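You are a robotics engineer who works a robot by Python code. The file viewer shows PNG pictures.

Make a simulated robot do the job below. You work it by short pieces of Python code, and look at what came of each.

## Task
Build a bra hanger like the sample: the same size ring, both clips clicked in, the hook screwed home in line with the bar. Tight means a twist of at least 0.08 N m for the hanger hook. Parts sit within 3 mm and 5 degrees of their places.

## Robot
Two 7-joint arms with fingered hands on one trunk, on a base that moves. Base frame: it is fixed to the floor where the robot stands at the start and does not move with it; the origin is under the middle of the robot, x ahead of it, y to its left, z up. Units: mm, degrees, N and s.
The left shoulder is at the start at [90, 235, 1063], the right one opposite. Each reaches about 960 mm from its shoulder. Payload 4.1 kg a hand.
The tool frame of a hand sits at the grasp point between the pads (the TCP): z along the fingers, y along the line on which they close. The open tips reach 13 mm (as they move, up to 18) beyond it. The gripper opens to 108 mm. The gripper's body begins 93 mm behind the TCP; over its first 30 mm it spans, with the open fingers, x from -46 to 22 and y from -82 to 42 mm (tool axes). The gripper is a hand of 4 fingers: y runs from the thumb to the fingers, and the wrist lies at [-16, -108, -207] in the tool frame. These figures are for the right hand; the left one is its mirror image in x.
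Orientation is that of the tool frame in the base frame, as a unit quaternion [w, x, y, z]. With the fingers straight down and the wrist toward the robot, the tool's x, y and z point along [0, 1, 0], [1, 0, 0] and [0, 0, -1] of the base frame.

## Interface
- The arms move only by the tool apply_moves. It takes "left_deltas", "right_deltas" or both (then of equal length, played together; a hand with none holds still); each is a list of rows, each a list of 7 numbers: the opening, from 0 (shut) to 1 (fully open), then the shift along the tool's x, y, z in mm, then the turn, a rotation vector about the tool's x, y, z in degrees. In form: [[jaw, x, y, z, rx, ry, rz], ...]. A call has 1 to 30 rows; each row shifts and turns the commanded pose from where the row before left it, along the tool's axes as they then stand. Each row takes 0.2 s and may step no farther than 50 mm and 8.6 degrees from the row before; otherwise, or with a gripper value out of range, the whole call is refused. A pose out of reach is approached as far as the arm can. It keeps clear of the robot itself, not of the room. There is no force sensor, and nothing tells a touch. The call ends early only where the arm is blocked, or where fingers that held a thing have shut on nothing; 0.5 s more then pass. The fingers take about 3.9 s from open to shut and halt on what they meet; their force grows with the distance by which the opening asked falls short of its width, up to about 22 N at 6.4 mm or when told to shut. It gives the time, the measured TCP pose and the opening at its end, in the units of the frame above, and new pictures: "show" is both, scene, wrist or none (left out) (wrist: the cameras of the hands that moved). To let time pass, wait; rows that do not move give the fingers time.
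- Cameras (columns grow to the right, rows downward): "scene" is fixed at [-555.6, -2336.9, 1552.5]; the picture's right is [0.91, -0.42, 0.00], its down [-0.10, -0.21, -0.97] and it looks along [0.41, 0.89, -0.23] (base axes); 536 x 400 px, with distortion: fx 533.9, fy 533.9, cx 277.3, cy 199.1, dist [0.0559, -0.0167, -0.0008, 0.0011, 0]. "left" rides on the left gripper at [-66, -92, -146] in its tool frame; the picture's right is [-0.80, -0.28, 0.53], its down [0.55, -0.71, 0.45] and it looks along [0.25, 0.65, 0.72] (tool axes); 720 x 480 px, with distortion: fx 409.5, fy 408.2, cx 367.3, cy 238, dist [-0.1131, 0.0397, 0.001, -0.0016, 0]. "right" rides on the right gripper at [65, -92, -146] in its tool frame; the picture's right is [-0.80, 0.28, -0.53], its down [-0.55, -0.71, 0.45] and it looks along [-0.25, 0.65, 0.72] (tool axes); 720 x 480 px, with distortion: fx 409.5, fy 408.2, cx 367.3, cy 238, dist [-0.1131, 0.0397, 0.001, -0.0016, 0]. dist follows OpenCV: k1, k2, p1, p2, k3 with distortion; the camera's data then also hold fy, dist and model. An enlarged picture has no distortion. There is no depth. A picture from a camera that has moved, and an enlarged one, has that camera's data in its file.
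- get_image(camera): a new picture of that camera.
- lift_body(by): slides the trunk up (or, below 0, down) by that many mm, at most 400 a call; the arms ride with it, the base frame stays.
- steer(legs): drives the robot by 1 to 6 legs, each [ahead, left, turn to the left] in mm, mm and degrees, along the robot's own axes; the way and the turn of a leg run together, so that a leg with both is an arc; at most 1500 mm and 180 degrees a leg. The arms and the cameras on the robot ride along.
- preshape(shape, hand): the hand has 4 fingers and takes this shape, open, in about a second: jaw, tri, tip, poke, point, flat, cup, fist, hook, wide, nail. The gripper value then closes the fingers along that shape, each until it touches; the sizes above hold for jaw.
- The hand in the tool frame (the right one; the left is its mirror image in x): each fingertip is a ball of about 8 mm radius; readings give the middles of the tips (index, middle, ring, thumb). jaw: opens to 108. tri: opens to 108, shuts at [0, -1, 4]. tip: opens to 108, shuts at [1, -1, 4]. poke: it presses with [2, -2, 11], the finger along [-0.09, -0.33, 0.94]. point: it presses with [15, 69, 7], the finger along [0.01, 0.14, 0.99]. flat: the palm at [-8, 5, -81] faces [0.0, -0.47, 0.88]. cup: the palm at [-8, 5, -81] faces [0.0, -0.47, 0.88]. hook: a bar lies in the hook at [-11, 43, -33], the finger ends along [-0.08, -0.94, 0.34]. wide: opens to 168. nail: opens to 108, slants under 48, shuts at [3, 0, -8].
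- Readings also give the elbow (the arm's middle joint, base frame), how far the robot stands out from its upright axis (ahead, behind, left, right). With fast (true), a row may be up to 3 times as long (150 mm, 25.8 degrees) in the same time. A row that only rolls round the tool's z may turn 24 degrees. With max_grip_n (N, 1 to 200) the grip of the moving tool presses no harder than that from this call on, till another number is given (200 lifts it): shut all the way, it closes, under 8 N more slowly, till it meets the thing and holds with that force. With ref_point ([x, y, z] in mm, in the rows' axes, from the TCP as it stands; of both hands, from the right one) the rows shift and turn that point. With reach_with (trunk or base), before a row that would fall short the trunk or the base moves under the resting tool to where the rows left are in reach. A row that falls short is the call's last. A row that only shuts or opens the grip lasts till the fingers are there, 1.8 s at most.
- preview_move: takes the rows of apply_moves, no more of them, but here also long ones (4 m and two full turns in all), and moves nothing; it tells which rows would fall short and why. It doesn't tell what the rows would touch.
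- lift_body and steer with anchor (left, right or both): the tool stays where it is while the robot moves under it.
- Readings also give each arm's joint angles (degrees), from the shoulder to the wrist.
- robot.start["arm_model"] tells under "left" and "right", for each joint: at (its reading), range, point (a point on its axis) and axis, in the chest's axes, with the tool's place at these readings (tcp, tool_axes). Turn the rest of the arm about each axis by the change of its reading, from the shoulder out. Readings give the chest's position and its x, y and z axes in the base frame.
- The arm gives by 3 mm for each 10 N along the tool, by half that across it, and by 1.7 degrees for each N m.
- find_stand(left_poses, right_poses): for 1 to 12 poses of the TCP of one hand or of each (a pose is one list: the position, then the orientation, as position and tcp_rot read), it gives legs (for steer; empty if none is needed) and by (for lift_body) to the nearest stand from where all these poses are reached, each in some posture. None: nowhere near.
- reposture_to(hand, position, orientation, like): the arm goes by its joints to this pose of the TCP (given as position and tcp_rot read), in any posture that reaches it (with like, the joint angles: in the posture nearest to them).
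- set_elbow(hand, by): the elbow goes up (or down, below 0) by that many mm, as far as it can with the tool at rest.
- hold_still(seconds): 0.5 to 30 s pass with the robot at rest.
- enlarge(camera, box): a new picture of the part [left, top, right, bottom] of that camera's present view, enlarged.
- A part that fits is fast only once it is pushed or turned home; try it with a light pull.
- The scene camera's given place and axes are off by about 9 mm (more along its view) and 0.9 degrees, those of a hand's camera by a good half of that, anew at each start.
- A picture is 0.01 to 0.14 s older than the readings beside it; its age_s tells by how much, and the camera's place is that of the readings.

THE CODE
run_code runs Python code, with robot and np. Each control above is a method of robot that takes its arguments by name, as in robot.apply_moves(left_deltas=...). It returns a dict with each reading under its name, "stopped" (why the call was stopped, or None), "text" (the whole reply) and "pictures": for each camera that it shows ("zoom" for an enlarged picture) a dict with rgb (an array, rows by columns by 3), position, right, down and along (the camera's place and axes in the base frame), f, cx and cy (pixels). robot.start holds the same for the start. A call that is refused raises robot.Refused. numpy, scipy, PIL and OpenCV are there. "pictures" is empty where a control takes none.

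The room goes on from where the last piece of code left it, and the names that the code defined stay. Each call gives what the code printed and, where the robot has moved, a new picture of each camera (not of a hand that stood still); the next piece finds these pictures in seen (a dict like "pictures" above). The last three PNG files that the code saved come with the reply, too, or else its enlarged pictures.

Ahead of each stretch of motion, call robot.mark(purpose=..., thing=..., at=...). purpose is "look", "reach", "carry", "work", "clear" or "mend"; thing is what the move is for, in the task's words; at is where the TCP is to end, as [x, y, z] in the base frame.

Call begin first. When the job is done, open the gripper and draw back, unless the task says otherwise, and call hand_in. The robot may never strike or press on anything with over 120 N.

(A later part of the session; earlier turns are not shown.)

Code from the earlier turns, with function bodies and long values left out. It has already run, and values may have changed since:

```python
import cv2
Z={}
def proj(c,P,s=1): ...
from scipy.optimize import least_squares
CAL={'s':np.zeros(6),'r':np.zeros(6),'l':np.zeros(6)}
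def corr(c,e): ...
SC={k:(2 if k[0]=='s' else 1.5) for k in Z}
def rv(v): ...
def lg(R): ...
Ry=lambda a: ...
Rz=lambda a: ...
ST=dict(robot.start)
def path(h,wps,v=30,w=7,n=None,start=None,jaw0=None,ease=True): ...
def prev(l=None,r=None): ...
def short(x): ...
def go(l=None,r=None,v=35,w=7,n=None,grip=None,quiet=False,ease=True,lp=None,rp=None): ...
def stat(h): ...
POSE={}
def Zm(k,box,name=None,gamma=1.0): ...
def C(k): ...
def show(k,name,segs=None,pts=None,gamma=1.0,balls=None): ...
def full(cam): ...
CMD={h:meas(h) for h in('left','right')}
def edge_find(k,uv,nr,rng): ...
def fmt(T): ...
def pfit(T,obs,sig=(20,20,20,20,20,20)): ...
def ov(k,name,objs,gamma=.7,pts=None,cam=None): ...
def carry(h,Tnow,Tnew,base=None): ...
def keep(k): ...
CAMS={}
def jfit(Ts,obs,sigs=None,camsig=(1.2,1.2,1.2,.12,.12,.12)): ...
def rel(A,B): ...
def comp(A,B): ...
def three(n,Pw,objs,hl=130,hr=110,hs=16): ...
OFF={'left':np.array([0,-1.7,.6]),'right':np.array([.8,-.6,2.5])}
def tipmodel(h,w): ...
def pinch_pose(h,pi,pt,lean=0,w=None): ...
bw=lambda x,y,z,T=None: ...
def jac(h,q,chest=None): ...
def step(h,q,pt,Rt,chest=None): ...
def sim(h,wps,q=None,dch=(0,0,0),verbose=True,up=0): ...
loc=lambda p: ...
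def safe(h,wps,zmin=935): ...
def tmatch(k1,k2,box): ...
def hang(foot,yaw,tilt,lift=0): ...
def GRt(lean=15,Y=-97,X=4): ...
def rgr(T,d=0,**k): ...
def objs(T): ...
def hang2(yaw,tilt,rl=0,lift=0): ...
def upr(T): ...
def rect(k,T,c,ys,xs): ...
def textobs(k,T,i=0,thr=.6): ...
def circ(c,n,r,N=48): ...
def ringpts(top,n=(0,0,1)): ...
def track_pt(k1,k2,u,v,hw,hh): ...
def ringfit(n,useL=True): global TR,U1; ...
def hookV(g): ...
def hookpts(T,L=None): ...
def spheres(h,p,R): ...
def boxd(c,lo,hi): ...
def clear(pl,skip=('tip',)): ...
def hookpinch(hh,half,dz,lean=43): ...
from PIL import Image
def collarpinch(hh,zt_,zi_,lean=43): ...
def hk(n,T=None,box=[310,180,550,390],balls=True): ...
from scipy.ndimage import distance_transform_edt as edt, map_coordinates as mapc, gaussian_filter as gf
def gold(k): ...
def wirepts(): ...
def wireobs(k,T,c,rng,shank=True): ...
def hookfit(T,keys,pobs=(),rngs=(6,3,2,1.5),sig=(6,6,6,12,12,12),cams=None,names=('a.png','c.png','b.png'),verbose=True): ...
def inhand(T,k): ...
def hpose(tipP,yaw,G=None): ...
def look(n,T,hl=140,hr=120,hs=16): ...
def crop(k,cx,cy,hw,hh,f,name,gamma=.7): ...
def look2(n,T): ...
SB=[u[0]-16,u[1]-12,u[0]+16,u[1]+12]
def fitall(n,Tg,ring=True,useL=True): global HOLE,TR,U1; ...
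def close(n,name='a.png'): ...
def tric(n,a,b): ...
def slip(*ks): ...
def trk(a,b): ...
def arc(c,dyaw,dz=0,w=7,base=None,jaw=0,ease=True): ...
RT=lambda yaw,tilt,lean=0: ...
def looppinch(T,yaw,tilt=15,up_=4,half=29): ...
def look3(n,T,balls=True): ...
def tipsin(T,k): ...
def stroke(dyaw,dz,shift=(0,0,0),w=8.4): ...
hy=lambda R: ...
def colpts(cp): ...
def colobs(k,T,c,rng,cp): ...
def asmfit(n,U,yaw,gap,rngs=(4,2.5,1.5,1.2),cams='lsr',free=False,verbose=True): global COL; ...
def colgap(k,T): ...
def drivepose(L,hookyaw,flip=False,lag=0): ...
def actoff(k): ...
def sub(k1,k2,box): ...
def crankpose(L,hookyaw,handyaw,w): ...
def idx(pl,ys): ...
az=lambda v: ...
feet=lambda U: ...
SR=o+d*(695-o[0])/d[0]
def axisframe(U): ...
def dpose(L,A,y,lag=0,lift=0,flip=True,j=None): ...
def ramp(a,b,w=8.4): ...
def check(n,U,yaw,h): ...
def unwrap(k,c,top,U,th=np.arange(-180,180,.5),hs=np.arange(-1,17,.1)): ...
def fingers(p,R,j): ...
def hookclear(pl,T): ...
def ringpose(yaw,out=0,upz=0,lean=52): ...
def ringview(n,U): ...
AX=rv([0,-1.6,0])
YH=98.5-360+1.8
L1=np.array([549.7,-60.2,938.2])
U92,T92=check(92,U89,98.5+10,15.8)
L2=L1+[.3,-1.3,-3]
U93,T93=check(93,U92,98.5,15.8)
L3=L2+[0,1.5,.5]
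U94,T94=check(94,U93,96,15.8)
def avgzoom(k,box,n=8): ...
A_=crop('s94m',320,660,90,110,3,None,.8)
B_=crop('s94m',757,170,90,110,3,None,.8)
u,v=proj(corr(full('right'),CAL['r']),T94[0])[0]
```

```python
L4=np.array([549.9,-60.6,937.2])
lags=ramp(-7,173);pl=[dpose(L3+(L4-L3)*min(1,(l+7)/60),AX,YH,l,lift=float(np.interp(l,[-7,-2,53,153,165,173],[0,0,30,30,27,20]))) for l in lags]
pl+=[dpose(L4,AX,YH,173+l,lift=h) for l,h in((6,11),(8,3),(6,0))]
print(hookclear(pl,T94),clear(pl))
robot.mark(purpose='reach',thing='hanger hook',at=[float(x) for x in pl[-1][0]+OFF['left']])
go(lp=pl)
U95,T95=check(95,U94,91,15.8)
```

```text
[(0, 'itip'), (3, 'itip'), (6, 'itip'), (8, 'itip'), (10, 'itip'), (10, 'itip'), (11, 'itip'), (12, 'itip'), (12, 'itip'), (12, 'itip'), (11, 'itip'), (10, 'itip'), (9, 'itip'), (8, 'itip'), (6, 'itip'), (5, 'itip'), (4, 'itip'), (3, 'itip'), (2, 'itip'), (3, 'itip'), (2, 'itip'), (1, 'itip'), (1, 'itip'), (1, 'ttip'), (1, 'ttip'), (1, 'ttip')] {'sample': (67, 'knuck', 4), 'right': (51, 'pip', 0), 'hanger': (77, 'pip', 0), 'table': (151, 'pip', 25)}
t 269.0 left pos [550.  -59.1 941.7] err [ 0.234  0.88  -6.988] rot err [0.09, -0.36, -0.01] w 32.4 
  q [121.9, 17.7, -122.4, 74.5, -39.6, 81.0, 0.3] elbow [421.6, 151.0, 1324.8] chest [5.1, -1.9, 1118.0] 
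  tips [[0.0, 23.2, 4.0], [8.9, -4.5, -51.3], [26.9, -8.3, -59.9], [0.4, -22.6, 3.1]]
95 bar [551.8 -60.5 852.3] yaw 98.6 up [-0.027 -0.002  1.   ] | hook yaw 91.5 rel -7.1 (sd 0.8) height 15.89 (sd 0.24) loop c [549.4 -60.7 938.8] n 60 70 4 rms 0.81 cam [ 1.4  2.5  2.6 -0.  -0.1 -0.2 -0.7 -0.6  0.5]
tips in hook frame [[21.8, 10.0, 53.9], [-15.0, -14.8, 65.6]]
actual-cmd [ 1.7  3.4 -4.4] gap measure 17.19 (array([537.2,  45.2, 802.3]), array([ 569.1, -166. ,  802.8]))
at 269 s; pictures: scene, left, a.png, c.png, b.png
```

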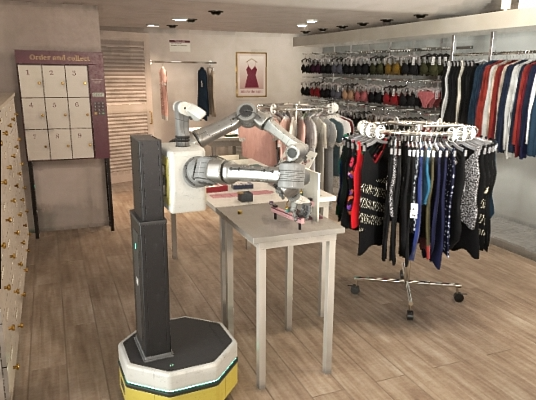

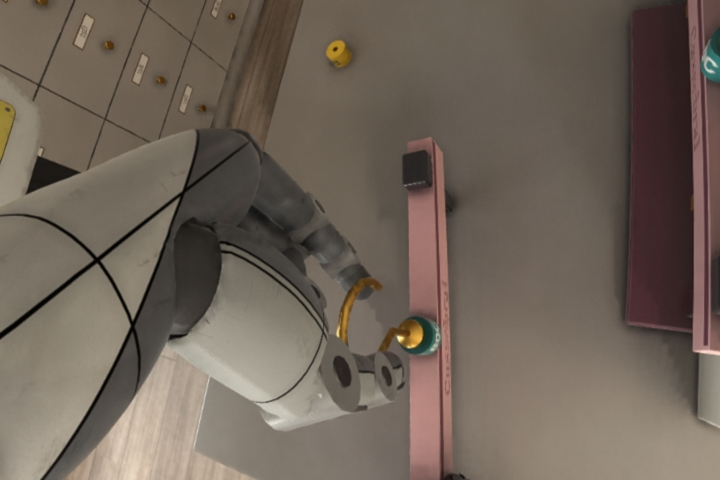

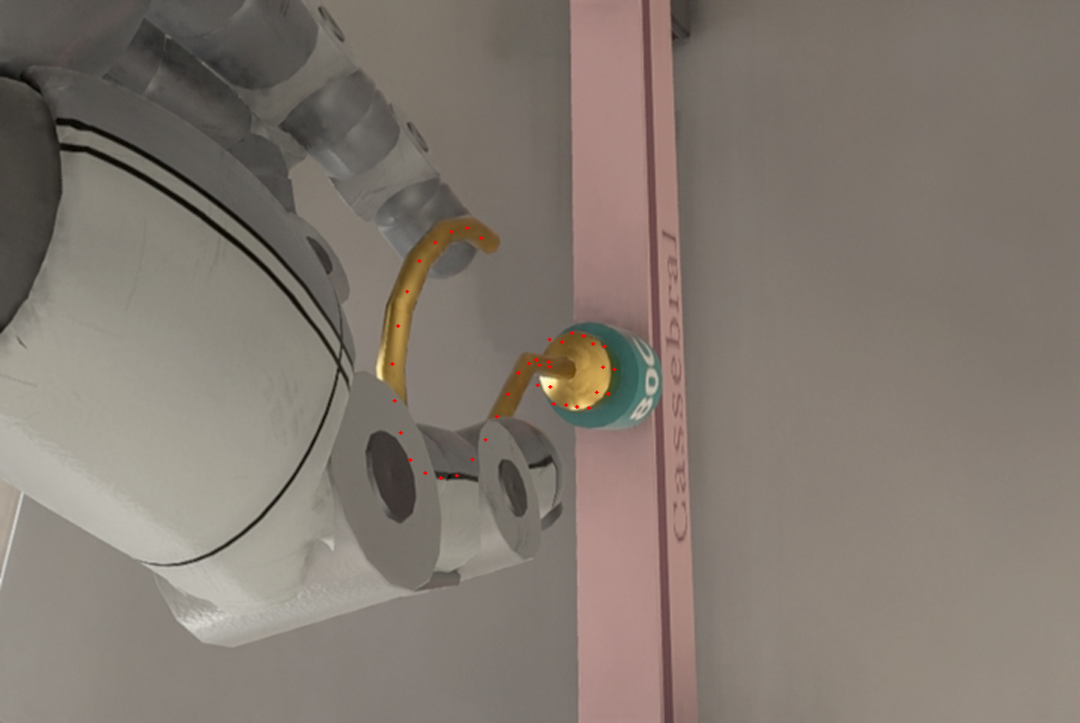

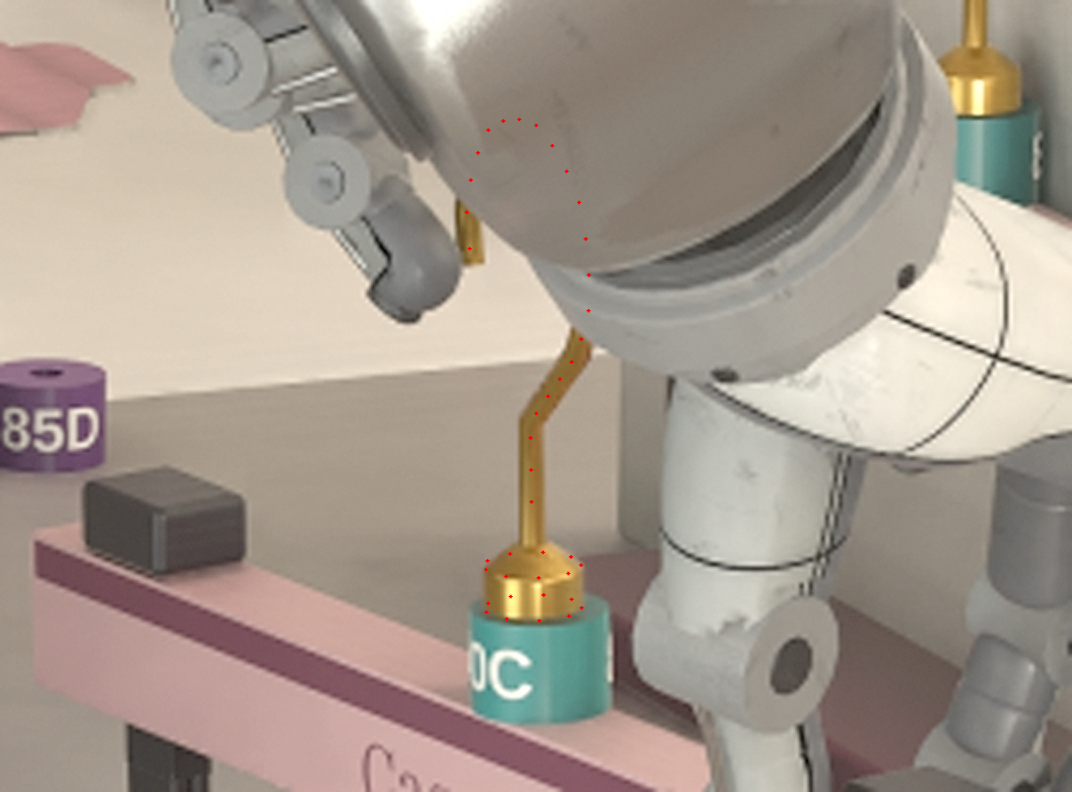

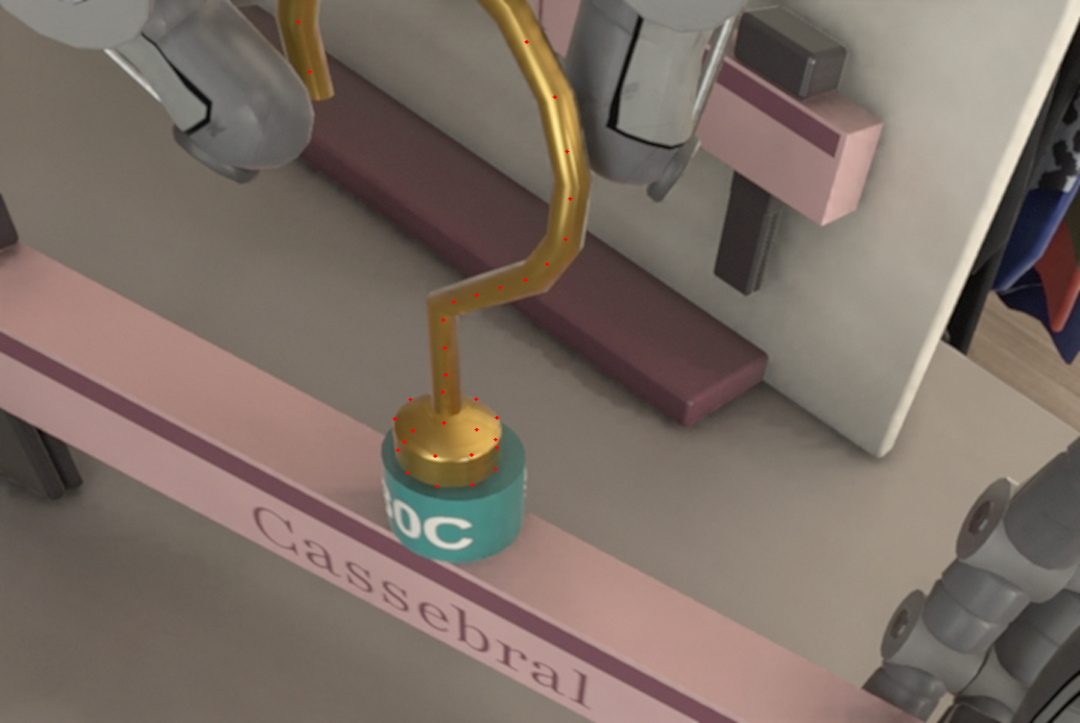

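```python
L5=L4+[-.8,-1.6,3.5];n=96;U,T=U95,T95;lag=179
robot.mark(purpose='work',thing='hanger hook',at=[float(x) for x in dpose(L5,AX,YH,90)[0]+OFF['left']])
for it in range(6):
    rowsl=[lag-1,lag-7,lag-14,lag-20] if it==0 else [lag-7.5,lag-15]
    lag=rowsl[-1];go(lp=[dpose(L5,AX,YH,l) for l in rowsl],quiet=True)
    exp=YH+lag-180-1
    U,T=check(n,U,exp+2,15.8);d=(az(T[1][:,0])-exp+180)%360-180;print('>> lag',lag,'hook behind by %.1f'%d,'tips',ST['left_fingertips'][0],ST['left_fingertips'][3]);n+=1
    if d>4.5 or abs(az(U[1][:,1])-98.5)>1.2: break
```

```text
96 bar [551.9 -60.6 852.4] yaw 98.6 up [-0.023 -0.004  1.   ] | hook yaw 78.8 rel -19.8 (sd 0.8) height 15.90 (sd 0.23) loop c [549.9 -60.9 938.8] n 62 69 4 rms 0.79 cam [ 1.7  1.3  3.  -0.1 -0.  -0.2 -0.5 -0.7  0.5]
tips in hook frame [[21.0, 9.1, 59.1], [-19.3, -11.6, 70.3]]
actual-cmd [ 1.8  1.7 -3.1] gap measure 17.18 (array([537.1,  45.2, 802.6]), array([ 568.9, -166. ,  802.6]))
>> lag 159 hook behind by 0.5 tips [0.4, 24.0, 3.3] [0.4, -22.6, 3.1]
97 bar [552.7 -60.3 852.3] yaw 98.3 up [-0.024 -0.006  1.   ] | hook yaw 64.7 rel -33.6 (sd 0.8) height 15.91 (sd 0.24) loop c [550.6 -60.8 938.8] n 63 69 4 rms 0.81 cam [ 1.1  1.4  3.1 -0.  -0.  -0.2 -0.7 -0.7  0.6]
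tips in hook frame [[19.6, 7.8, 60.1], [-19.8, -10.4, 70.9]]
actual-cmd [ 1.4  1.7 -2.5] gap measure 17.17 (array([538.6,  45.7, 802.8]), array([ 569.2, -165.7,  802.2]))
>> lag 144 hook behind by 1.4 tips [-0.7, 22.1, 3.5] [0.4, -22.6, 3.1]
98 bar [553.4 -60.4 852.3] yaw 98.0 up [-0.015  0.001  1.   ] | hook yaw 49.8 rel -48.2 (sd 0.9) height 15.88 (sd 0.24) loop c [552.1 -60.3 938.8] n 58 69 4 rms 0.77 cam [ 0.9  1.   3.8 -0.1 -0.  -0.2 -0.3 -0.6  0.4]
tips in hook frame [[18.0, 8.7, 59.8], [-21.3, -10.3, 71.9]]
actual-cmd [ 1.7  1.3 -1.5] gap measure 17.13 (array([539.3,  45.4, 802.2]), array([ 569. , -166.2,  802.8]))
>> lag 129 hook behind by 1.5 tips [0.4, 22.7, 4.8] [0.4, -22.6, 3.1]
99 bar [553.4 -59.9 852.3] yaw 97.9 up [-0.014  0.001  1.   ] | hook yaw 36.8 rel -61.1 (sd 0.9) height 15.86 (sd 0.25) loop c [552.1 -59.8 938.8] n 53 70 4 rms 0.82 cam [-0.1  0.8  2.8  0.  -0.1 -0.2 -0.2 -0.2  0.2]
tips in hook frame [[17.2, 9.6, 59.9], [-23.8, -9.4, 70.8]]
actual-cmd [ 0.3  1.8 -2.4] gap measure 17.00 (array([539.4,  45.9, 802.2]), array([ 568.8, -165.7,  802.8]))
>> lag 114 hook behind by 3.5 tips [1.4, 22.9, 4.0] [0.8, -23.6, 3.5]
100 bar [554.4 -60.1 852.4] yaw 97.6 up [-0.018 -0.009  1.   ] | hook yaw 23.9 rel -73.7 (sd 0.9) height 16.14 (sd 0.26) loop c [552.8 -60.9 939.1] n 55 69 4 rms 0.77 cam [ 0.5 -0.2  1.5  0.  -0.1 -0.2 -0.6  1.   1. ]
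tips in hook frame [[18.1, 6.4, 57.0], [-24.1, -9.5, 69.3]]
actual-cmd [ 1.1  0.6 -3.6] gap measure 17.16 (array([541.2,  46.2, 803.2]), array([ 569.4, -165.6,  801.9]))
>> lag 99 hook behind by 5.6 tips [0.0, 23.1, 5.2] [0.8, -23.6, 3.5]
at 274 s; pictures: scene, left, a.png, c.png, b.png
```

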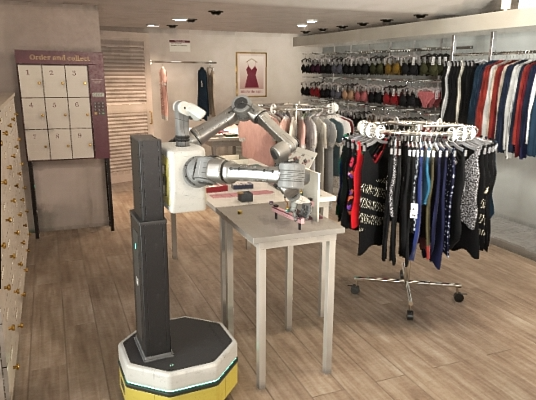

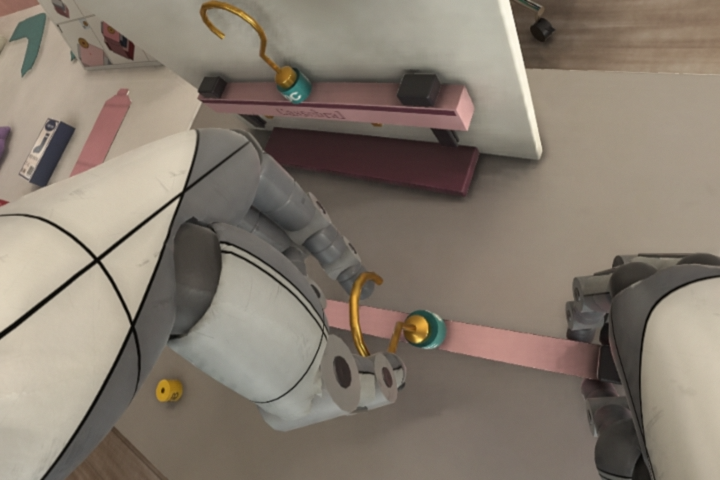

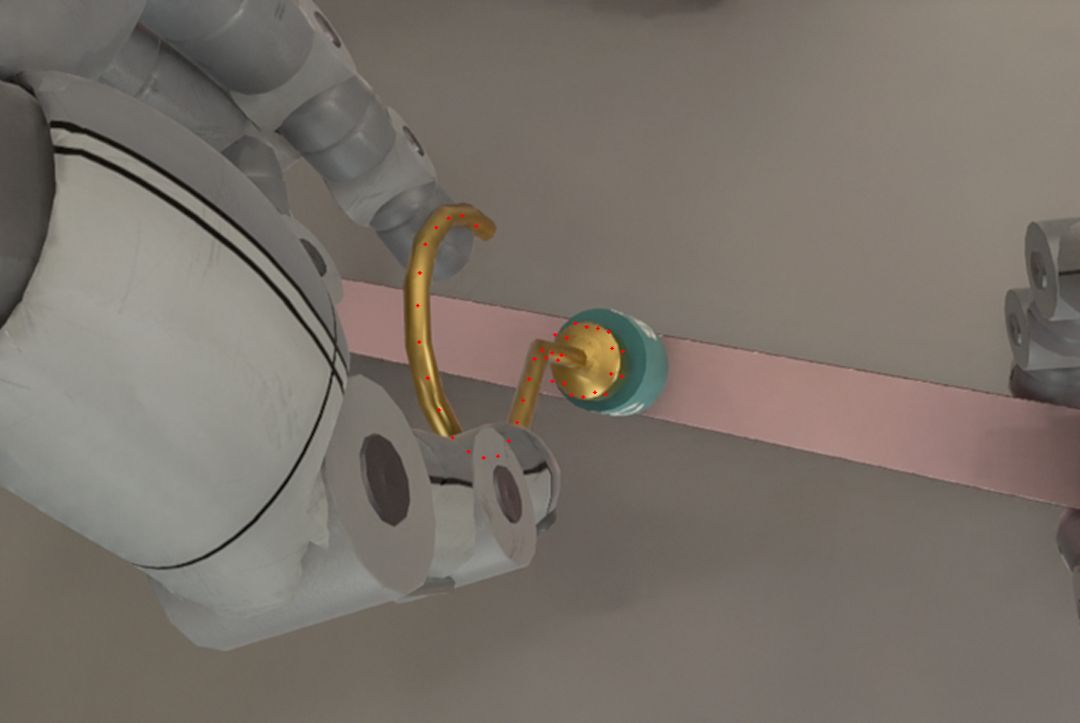

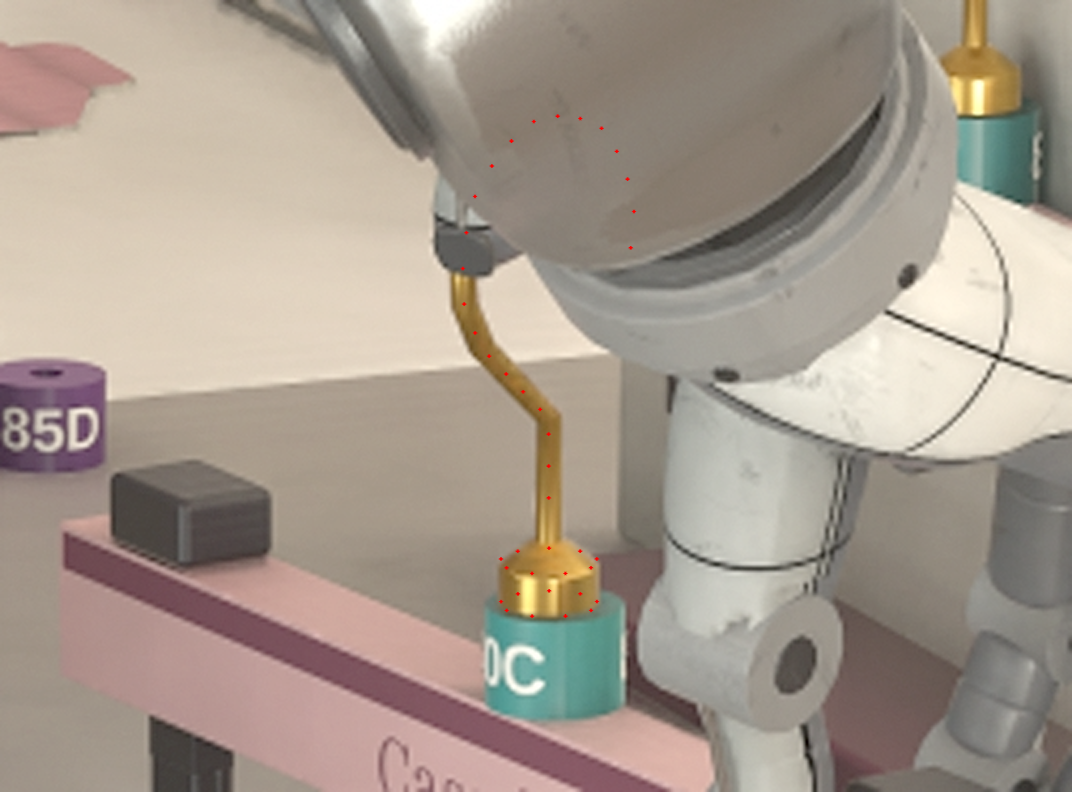

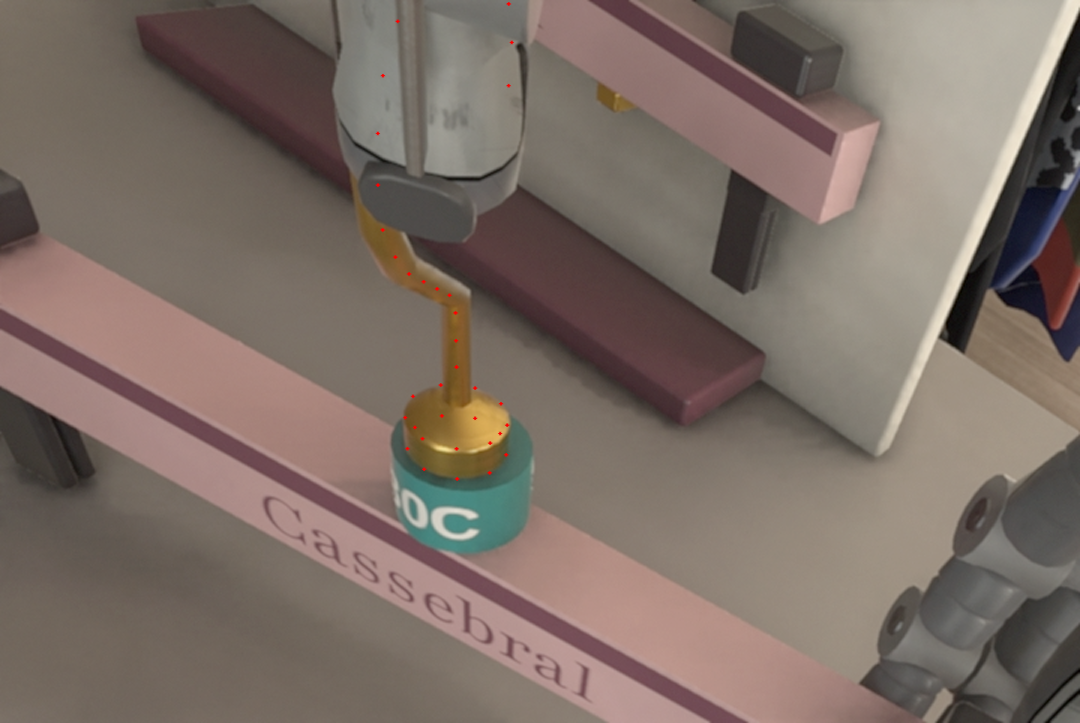

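```python
def sub2(k1,k2,box,init=None):
    s=SC[k1];x0,y0,x1,y1=[int(b/s) for b in box];a=gf(Z[k1]['rgb'].astype(float),(1,1,0));b=gf(Z[k2]['rgb'].astype(float),(1,1,0));yy,xx=np.mgrid[y0:y1,x0:x1];A=a[y0:y1,x0:x1]
    m=cv2.matchTemplate(b.astype(np.float32),A.astype(np.float32),cv2.TM_CCOEFF_NORMED);M=np.full_like(m,-1);sl=(slice(max(0,y0-30),y0+30),slice(max(0,x0-30),x0+30));M[sl]=m[sl];l=cv2.minMaxLoc(M)[3]
    f=lambda d:(np.stack([mapc(b[...,c],[yy+d[1],xx+d[0]],order=1) for c in range(3)],-1)*(1+d[2]/100)-A).ravel()
    r=least_squares(f,[l[0]-x0+.01,l[1]-y0+.01,0],loss='soft_l1',f_scale=4);return r.x[:2]*s
RELS={85:360,88:360,89:316,90:303,91:45,92:11,93:0,94:-8,95:-7,96:-20,97:-34,98:-48,99:-61,100:-74}
for n_,r_ in RELS.items():
    k='s%d'%n_;a=sub2('s93',k,(480,535,592,615));b=sub2('s93',k,(468,635,560,712));t=sub2('s93',k,(200,600,400,780))
    print(n_,r_,'collar-ring mm %.2f'%((a[1]-b[1])/6.14),'exp %.2f'%(-r_/450),'ring',np.round(b,1),'collar dx %.1f'%(a[0]-b[0]))
```

```text
85 360 collar-ring mm -0.04 exp -0.80 ring [-17.3  -5. ] collar dx 19.4
88 360 collar-ring mm -0.85 exp -0.80 ring [-4.8  2.1] collar dx -1.2
89 316 collar-ring mm -0.74 exp -0.70 ring [-3.   0.8] collar dx -0.5
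90 303 collar-ring mm -0.70 exp -0.67 ring [-3.5  0.8] collar dx -0.7
91 45 collar-ring mm -0.09 exp -0.10 ring [-0.7  0.1] collar dx -0.1
92 11 collar-ring mm -0.05 exp -0.02 ring [-0.2 -0.3] collar dx -0.1
93 0 collar-ring mm -0.00 exp 0.00 ring [ 0. -0.] collar dx -0.0
94 -8 collar-ring mm 0.01 exp 0.02 ring [0.3 0.1] collar dx 0.1
95 -7 collar-ring mm -0.03 exp 0.02 ring [-1.9  0.9] collar dx -0.6
96 -20 collar-ring mm 0.00 exp 0.04 ring [-0.7  0.5] collar dx -0.2
97 -34 collar-ring mm 0.02 exp 0.08 ring [ 2.5 -0.1] collar dx 0.2
98 -48 collar-ring mm 0.14 exp 0.11 ring [ 6.4 -1.1] collar dx 1.0
99 -61 collar-ring mm 0.17 exp 0.14 ring [ 5.2 -1.7] collar dx 1.1
100 -74 collar-ring mm 0.18 exp 0.16 ring [11.7 -3.6] collar dx 1.3
at 274 s; pictures: none, as the robot has not moved
```

```python
def trackf(k1,k2,box):
    s=SC[k1];o=np.array([Z[k2]['cx']-Z[k1]['cx'],Z[k2]['cy']-Z[k1]['cy']])*s
    return sub2(k1,k2,box)-o,Z[k2]['f']/Z[k1]['f']
def gauge(k,ref='l95'):
    r=[trackf(ref,k,b)[0] for b in((80,130,200,220),(485,440,560,550),(345,420,430,560),(300,110,410,210))]
    print(k,'palm',np.round(r[0],1),'thumb tip',np.round(r[1],1),'thumb mcp',np.round(r[2],1),'index',np.round(r[3],1))
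for n_ in(83,84,85,91,92,93,94,95,96,97,98,99,100): gauge('l%d'%n_)
print(C('l95')['f']*1.5/180,'px/mm')
```

```text
l83 palm [2.8 1. ] thumb tip [-18.9  51.8] thumb mcp [-0.1 -3.3] index [20.6 22.5]
l84 palm [1.4 0.3] thumb tip [0.6 1.5] thumb mcp [-0.2 -3. ] index [19.  21.1]
l85 palm [1.3 0.2] thumb tip [0.7 1.6] thumb mcp [-0.1 -3.2] index [16.2 17.9]
l91 palm [11.5  4.1] thumb tip [ 1.4 -3.4] thumb mcp [ -0.1 -16.5] index [ 3.6 71.7]
l92 palm [8.7 2.9] thumb tip [1.8 0.3] thumb mcp [  0.1 -12.3] index [22.9 34.8]
l93 palm [1.4 0.4] thumb tip [0.5 2.1] thumb mcp [ 0.  -0.4] index [17.7 17.7]
l94 palm [1.4 0.3] thumb tip [-20.1  50.8] thumb mcp [-0.  -1.5] index [ 4. -2.]
l95 palm [-0. -0.] thumb tip [ 0. -0.] thumb mcp [ 0. -0.] index [ 0. -0.]
l96 palm [-0.1 -0. ] thumb tip [0.2 1. ] thumb mcp [-0.1  0.6] index [-0.5 -0.3]
l97 palm [0.5 0.3] thumb tip [0.6 2.6] thumb mcp [-0.1  0.3] index [-1.3  9.4]
l98 palm [ 0.2 -0.6] thumb tip [0.4 1.7] thumb mcp [ 0.2 -0.7] index [0.8 2.6]
l99 palm [ 0.  -0.1] thumb tip [0.7 3.4] thumb mcp [0.2 0.8] index [ 48.2 -17.6]
l100 palm [0.  0.1] thumb tip [0.5 3.5] thumb mcp [0.  0.9] index [-8.4 17.3]
6.141666666666667 px/mm
at 274 s; pictures: none, as the robot has not moved
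```

```python
def align(k,ref='l95'):
    a,b=Z[ref],Z[k];Ra=POSE[ref]['left'][1];Rb=POSE[k]['left'][1]
    sc=a['f']/b['f'];M=np.array([[sc,0,a['cx']-sc*b['cx']],[0,sc,a['cy']-sc*b['cy']]])*1.5
    return cv2.warpAffine((255*(b['rgb']/255.)**.7).astype(np.uint8),M,(1080,720),flags=cv2.INTER_CUBIC)
def sheet(ks,name):
    rows_=[]
    for box in((290,90,500,300),(370,400,580,590)):
        r=[]
        for k in ks:
            im=align(k)[box[1]:box[3],box[0]:box[2]].copy();im[::30,::3]=(255,0,0);im[::3,::30]=(255,0,0);cv2.putText(im,k,(5,20),0,.6,(255,255,0),2);r.append(im)
        rows_.append(np.hstack(r))
    im=np.vstack(rows_);f=1260/im.shape[1];Image.fromarray(cv2.resize(im,None,fx=f,fy=f,interpolation=cv2.INTER_CUBIC)).save(name)
sheet(['l95','l93','l98','l100'],'a.png')
a,b=align('l95'),align('l100');Image.fromarray(np.stack([a[...,1],b[...,1],b[...,1]],-1)[60:620,200:700]).resize((1000,1120)).save('b.png')
print([round(Z['l%d'%i]['f']) for i in range(91,101)])
```

```text
[735, 735, 736, 736, 737, 737, 737, 735, 737, 737]
at 274 s; pictures: a.png, b.png
```

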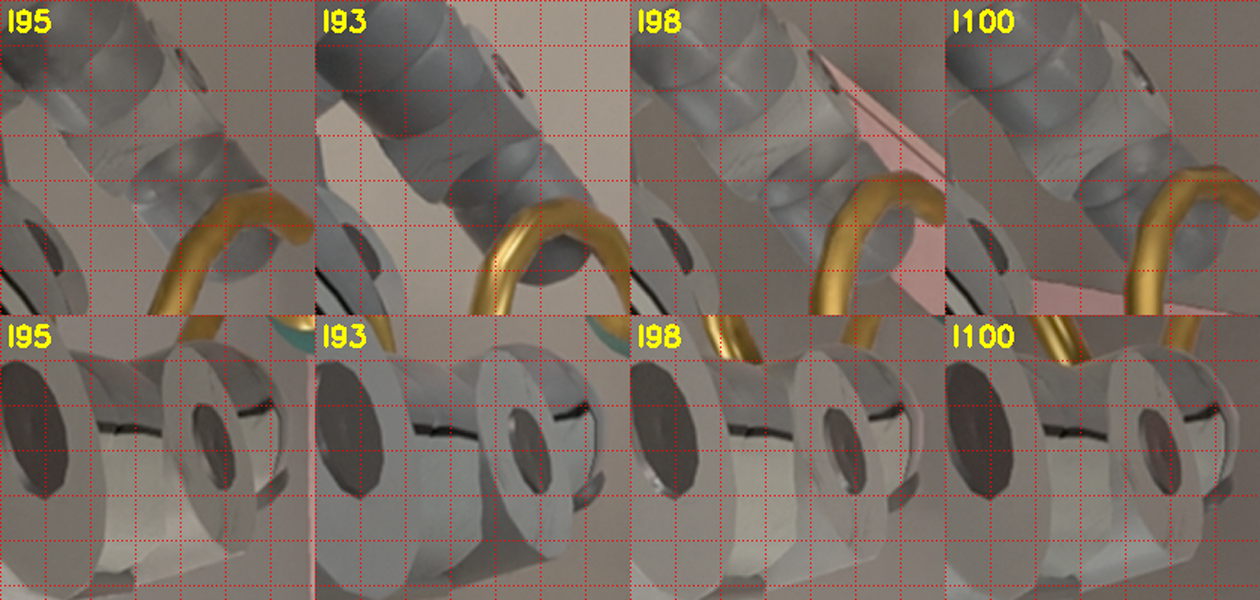

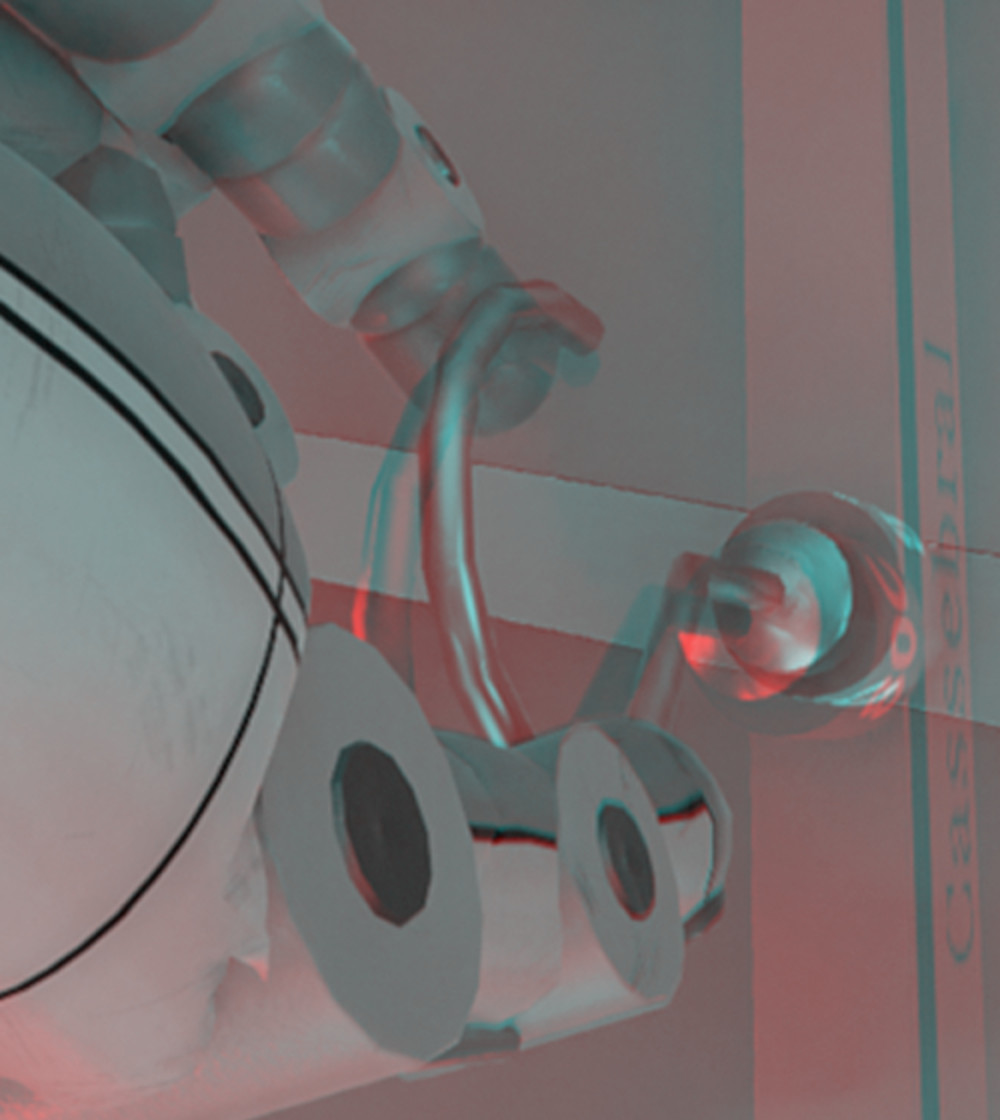

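```python
def tipsh(T,k): return (POSE[k]['tips']['left'][[0,3]]+CAMS[k]['position']-C(k)['position']-T[0])@T[1]
L5=L5+[1.8,.7,-2.5]
def steps(N,st=15,dmax=5):
    global lag,U,T,n,L5
    for it in range(N):
        rowsl=[lag-st/2,lag-st] if st>8 else [lag-st]
        lag=rowsl[-1];x=go(lp=[dpose(L5,AX,YH,l) for l in rowsl],quiet=True)
        exp=YH+lag-180-1
        U,T=check(n,U,az(T[1][:,0])-st*.8,15.7);d=(az(T[1][:,0])-exp+180)%360-180;th=trackf('l95','l%d'%n,(485,440,560,550))[0]
        print('>> lag',lag,'hook behind by %.1f'%d,'thumb px',np.round(th,1));m=tipsh(T,'l%d'%n).mean(0);n+=1
        L5=L5+T[1]@[np.clip(-.5*m[0],-1,1),0,0]
        if d>dmax or abs(az(U[1][:,1])-98.2)>1.5 or x.get('stopped'): break
steps(4)
```

```text
101 bar [556.5 -60.5 852.3] yaw 96.7 up [ 0.003 -0.004  1.   ] | hook yaw 13.0 rel -83.7 (sd 0.8) height 16.01 (sd 0.27) loop c [556.7 -60.8 938.9] n 57 69 4 rms 0.85 cam [-0.8  0.8  3.1  0.1 -0.1 -0.2 -0.7  0.5  1.1]
tips in hook frame [[17.8, 8.3, 57.1], [-26.7, -4.2, 68.1]]
actual-cmd [ 1.1  3.7 -2.4] gap measure 17.16 (array([543.9,  45.7, 802.9]), array([ 568.7, -166.4,  802.1]))
>> lag 84 hook behind by 9.7 thumb px [1.3 6.8]
at 275 s; pictures: scene, left, a.png, c.png, b.png
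```

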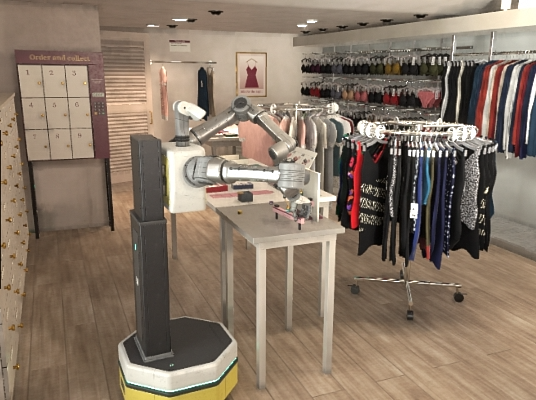

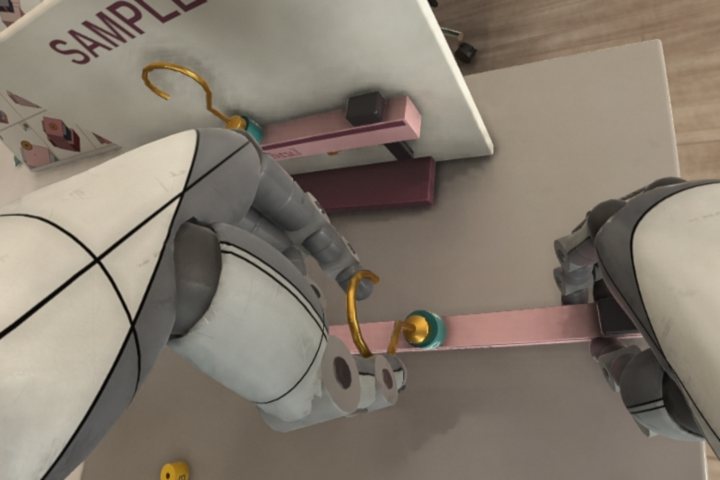

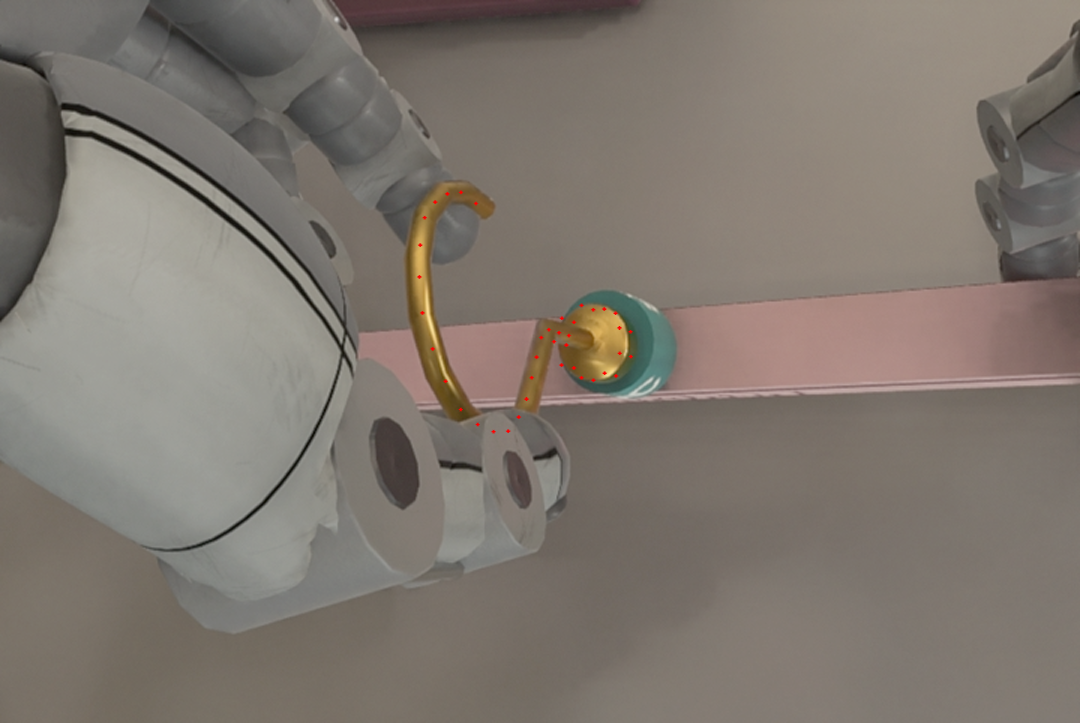

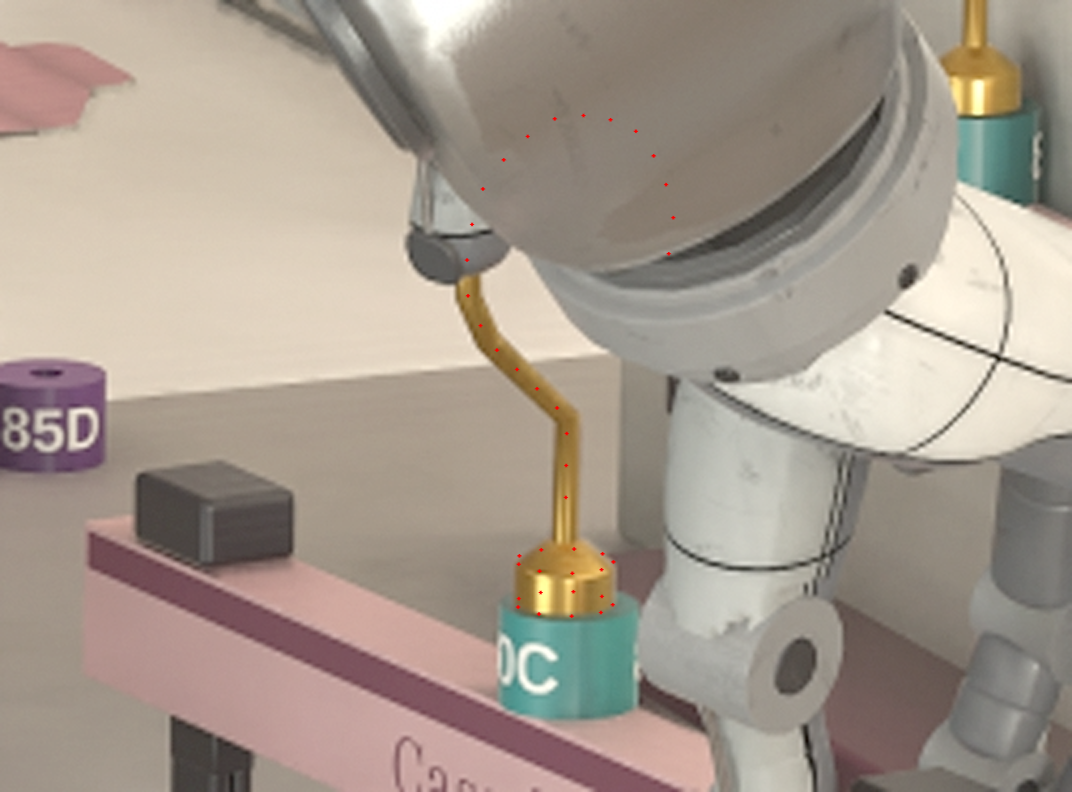

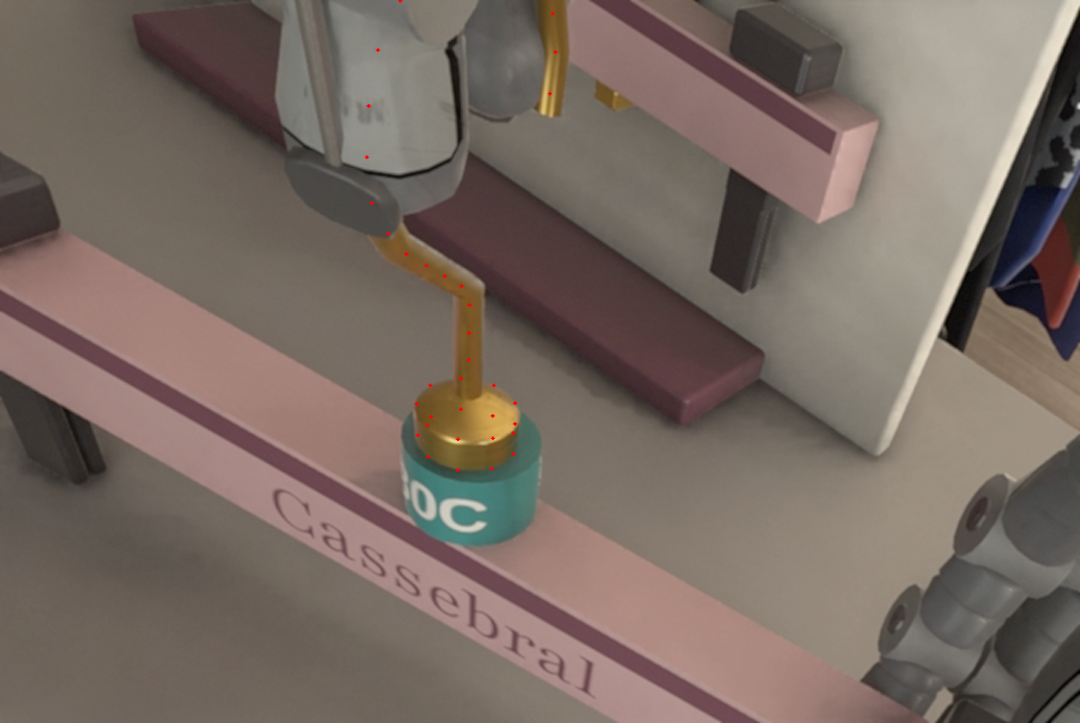

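```python
def dpose2(L,A,y,j,pi=(18.5,8.5,-2),pt=(-16.5,-10.5,2.5),lift=0):
    o=OFF['left'];Rr=Rz(y);p,R,_=pinch_pose('left',L+Rr@pi,L+Rr@pt);return (L+A@(p+o-L+[0,0,lift])-o,A@R,j/108)
OFF['left']=np.array([.9,1.8,-4.]);L6=np.array([553,-60.7,938.8]);AX=rv([0,-1,0])
pl=[dpose2(L6,AX,y,25) for y in np.arange(20,-101,-8)]
print([round(hy(a[1])) for a in pl]);print(short(prev(l=pl)),clear(pl));sim('left',pl[::3]);
pl=[dpose2(L6,AX,y,25) for y in list(np.arange(20,200,20))+list(np.arange(200,70,-10))]
print(short(prev(l=pl)),clear(pl));sim('left',pl[::3]);
print(np.linalg.norm(lg(CMD['left'][1].T@pl[0][1])),hy(CMD['left'][1]),pl[0][0]-CMD['left'][0])
```

```text
[51, 43, 35, 27, 19, 11, 3, -5, -13, -21, -29, -37, -45, -53, -61, -69]
left hand would fall short: row 16 (row 16: joint 7 at its end (1 is at the shoulder); short by 0.0 mm and 3.0 degrees; another posture of the arm reaches the last pose; with reach_with the robot looks for a place from which the rows are in reach) {'sample': (68, 'knuck', 8), 'right': (27, 'cam', 3), 'hanger': (79, 'pip', 0), 'table': (155, 'pip', 0)}
left start [ 124.   25. -114.   90.  -76.   65.  -68.] elbow [ 412.  187. 1355.]
  [554. -63. 947.] [ 128.   17. -118.   85.  -71.   73.  -50.] err 0 elbow [ 400.  133. 1355.] min z 1355 wrist [ 481. -124. 1160.]
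  [554. -64. 947.] [ 128.   21. -116.   93.  -82.   64.  -64.] err 0 elbow [ 399.  160. 1368.] min z 1357 wrist [ 462.  -91. 1160.]
  [553. -64. 947.] [ 127.   27. -115.   98.  -91.   53.  -80.] err 0 elbow [ 403.  197. 1371.] min z 1369 wrist [ 457.  -53. 1160.]
  [552. -64. 947.] [ 123.   33. -113.  101.  -94.   42. -102.] err 0 elbow [ 411.  241. 1361.] min z 1361 wrist [ 469.  -17. 1160.]
  [552. -64. 947.] [ 116.   38. -109.  100.  -86.   34. -138.] err 0 elbow [ 425.  289. 1329.] min z 1329 wrist [ 494.   11. 1161.]
  [551. -64. 947.] [  93.   41.  -81.   97.  -89.   51. -170.] err 11 elbow [ 453.  347. 1203.] min z 1203 wrist [ 514.   24. 1160.]
every row is in reach {'sample': (55, 'cam', 18), 'right': (40, 'wrist', 1), 'hanger': (78, 'pip', 2), 'table': (154, 'pip', 5)}
left start [ 124.   25. -114.   90.  -76.   65.  -68.] elbow [ 412.  187. 1355.]
  [554. -63. 947.] [ 128.   17. -118.   85.  -71.   73.  -50.] err 0 elbow [ 400.  133. 1355.] min z 1355 wrist [ 481. -124. 1160.]
  [553. -61. 947.] [ 122.   11. -123.   66.  -44.   92.  -15.] err 0 elbow [ 420.  110. 1306.] min z 1306 wrist [ 568. -152. 1162.]
  [551. -61. 947.] [ 116.   17. -126.   63.  -18.   88.   30.] err 0 elbow [ 442.  157. 1285.] min z 1284 wrist [ 635.  -90. 1163.]
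  [550. -62. 947.] [ 118.   29. -129.   84.   -2.   53.   72.] err 0 elbow [ 434.  236. 1320.] min z 1285 wrist [ 616.   -1. 1163.]
  [551. -61. 947.] [ 116.   23. -127.   72.   -9.   73.   52.] err 0 elbow [ 444.  198. 1297.] min z 1297 wrist [ 638.  -43. 1163.]
  [551. -61. 947.] [ 116.   17. -126.   63.  -19.   88.   30.] err 0 elbow [ 443.  157. 1284.] min z 1284 wrist [ 635.  -90. 1163.]
  [552. -61. 947.] [ 118.   13. -125.   61.  -31.   94.    7.] err 0 elbow [ 434.  126. 1287.] min z 1283 wrist [ 610. -130. 1163.]
  [553. -61. 947.] [ 121.   11. -123.   65.  -44.   92.  -15.] err 0 elbow [ 421.  111. 1305.] min z 1288 wrist [ 568. -152. 1162.]
21.621610285533503 30.916484184306206 [ 1.673  0.552 -3.133]
at 275 s; pictures: scene
```

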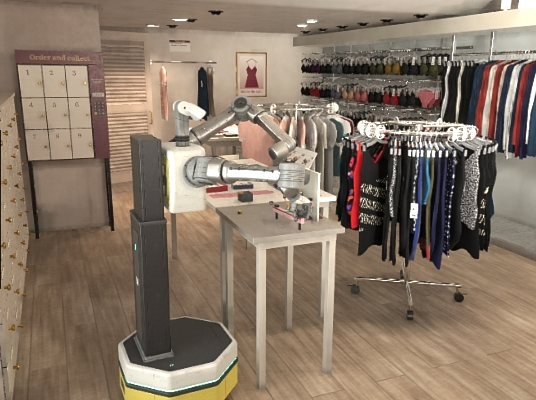

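```python
E=dpose2(L6,AX,22,25)
pl=path('left',[(E[0],E[1],30/108)],n=3)+[E]
robot.mark(purpose='mend',thing='hanger hook',at=[float(x) for x in E[0]+OFF['left']])
go(lp=pl)
n=102;U,T=check(n,(U[0]+[-2,0,0],Ry(-1)@U[1]),13,15.7);n+=1
```

```text
t 276.7 left pos [553.8 -61.7 941.2] err [-0.115  1.059 -5.396] rot err [0.17, -0.08, -0.3] w 23.5 
  q [127.2, 16.6, -117.7, 85.3, -71.0, 74.2, -48.0] elbow [399.0, 134.9, 1354.0] chest [4.7, -1.8, 1118.7] 
  tips [[0.4, 19.1, 4.2], [9.6, -3.7, -52.1], [26.9, -8.3, -59.9], [1.6, -19.0, 3.1]]
102 bar [551.5 -60.5 852.4] yaw 98.5 up [-0.023  0.007  1.   ] | hook yaw 15.0 rel -83.5 (sd 1.1) height 15.56 (sd 0.25) loop c [549.5 -59.9 938.5] n 57 71 4 rms 0.95 cam [ 0.9 -0.1  6.2 -0.  -0.1 -0.3 -0.4  1.1  0.9]
tips in hook frame [[19.3, 8.5, 60.9], [-11.5, -13.8, 64.8]]
actual-cmd [0.8 0.9 0.8] gap measure 17.08 (array([536.8,  44.7, 801.4]), array([ 568.4, -166.5,  803.7]))
at 277 s; pictures: scene, left, a.png, c.png, b.png
```

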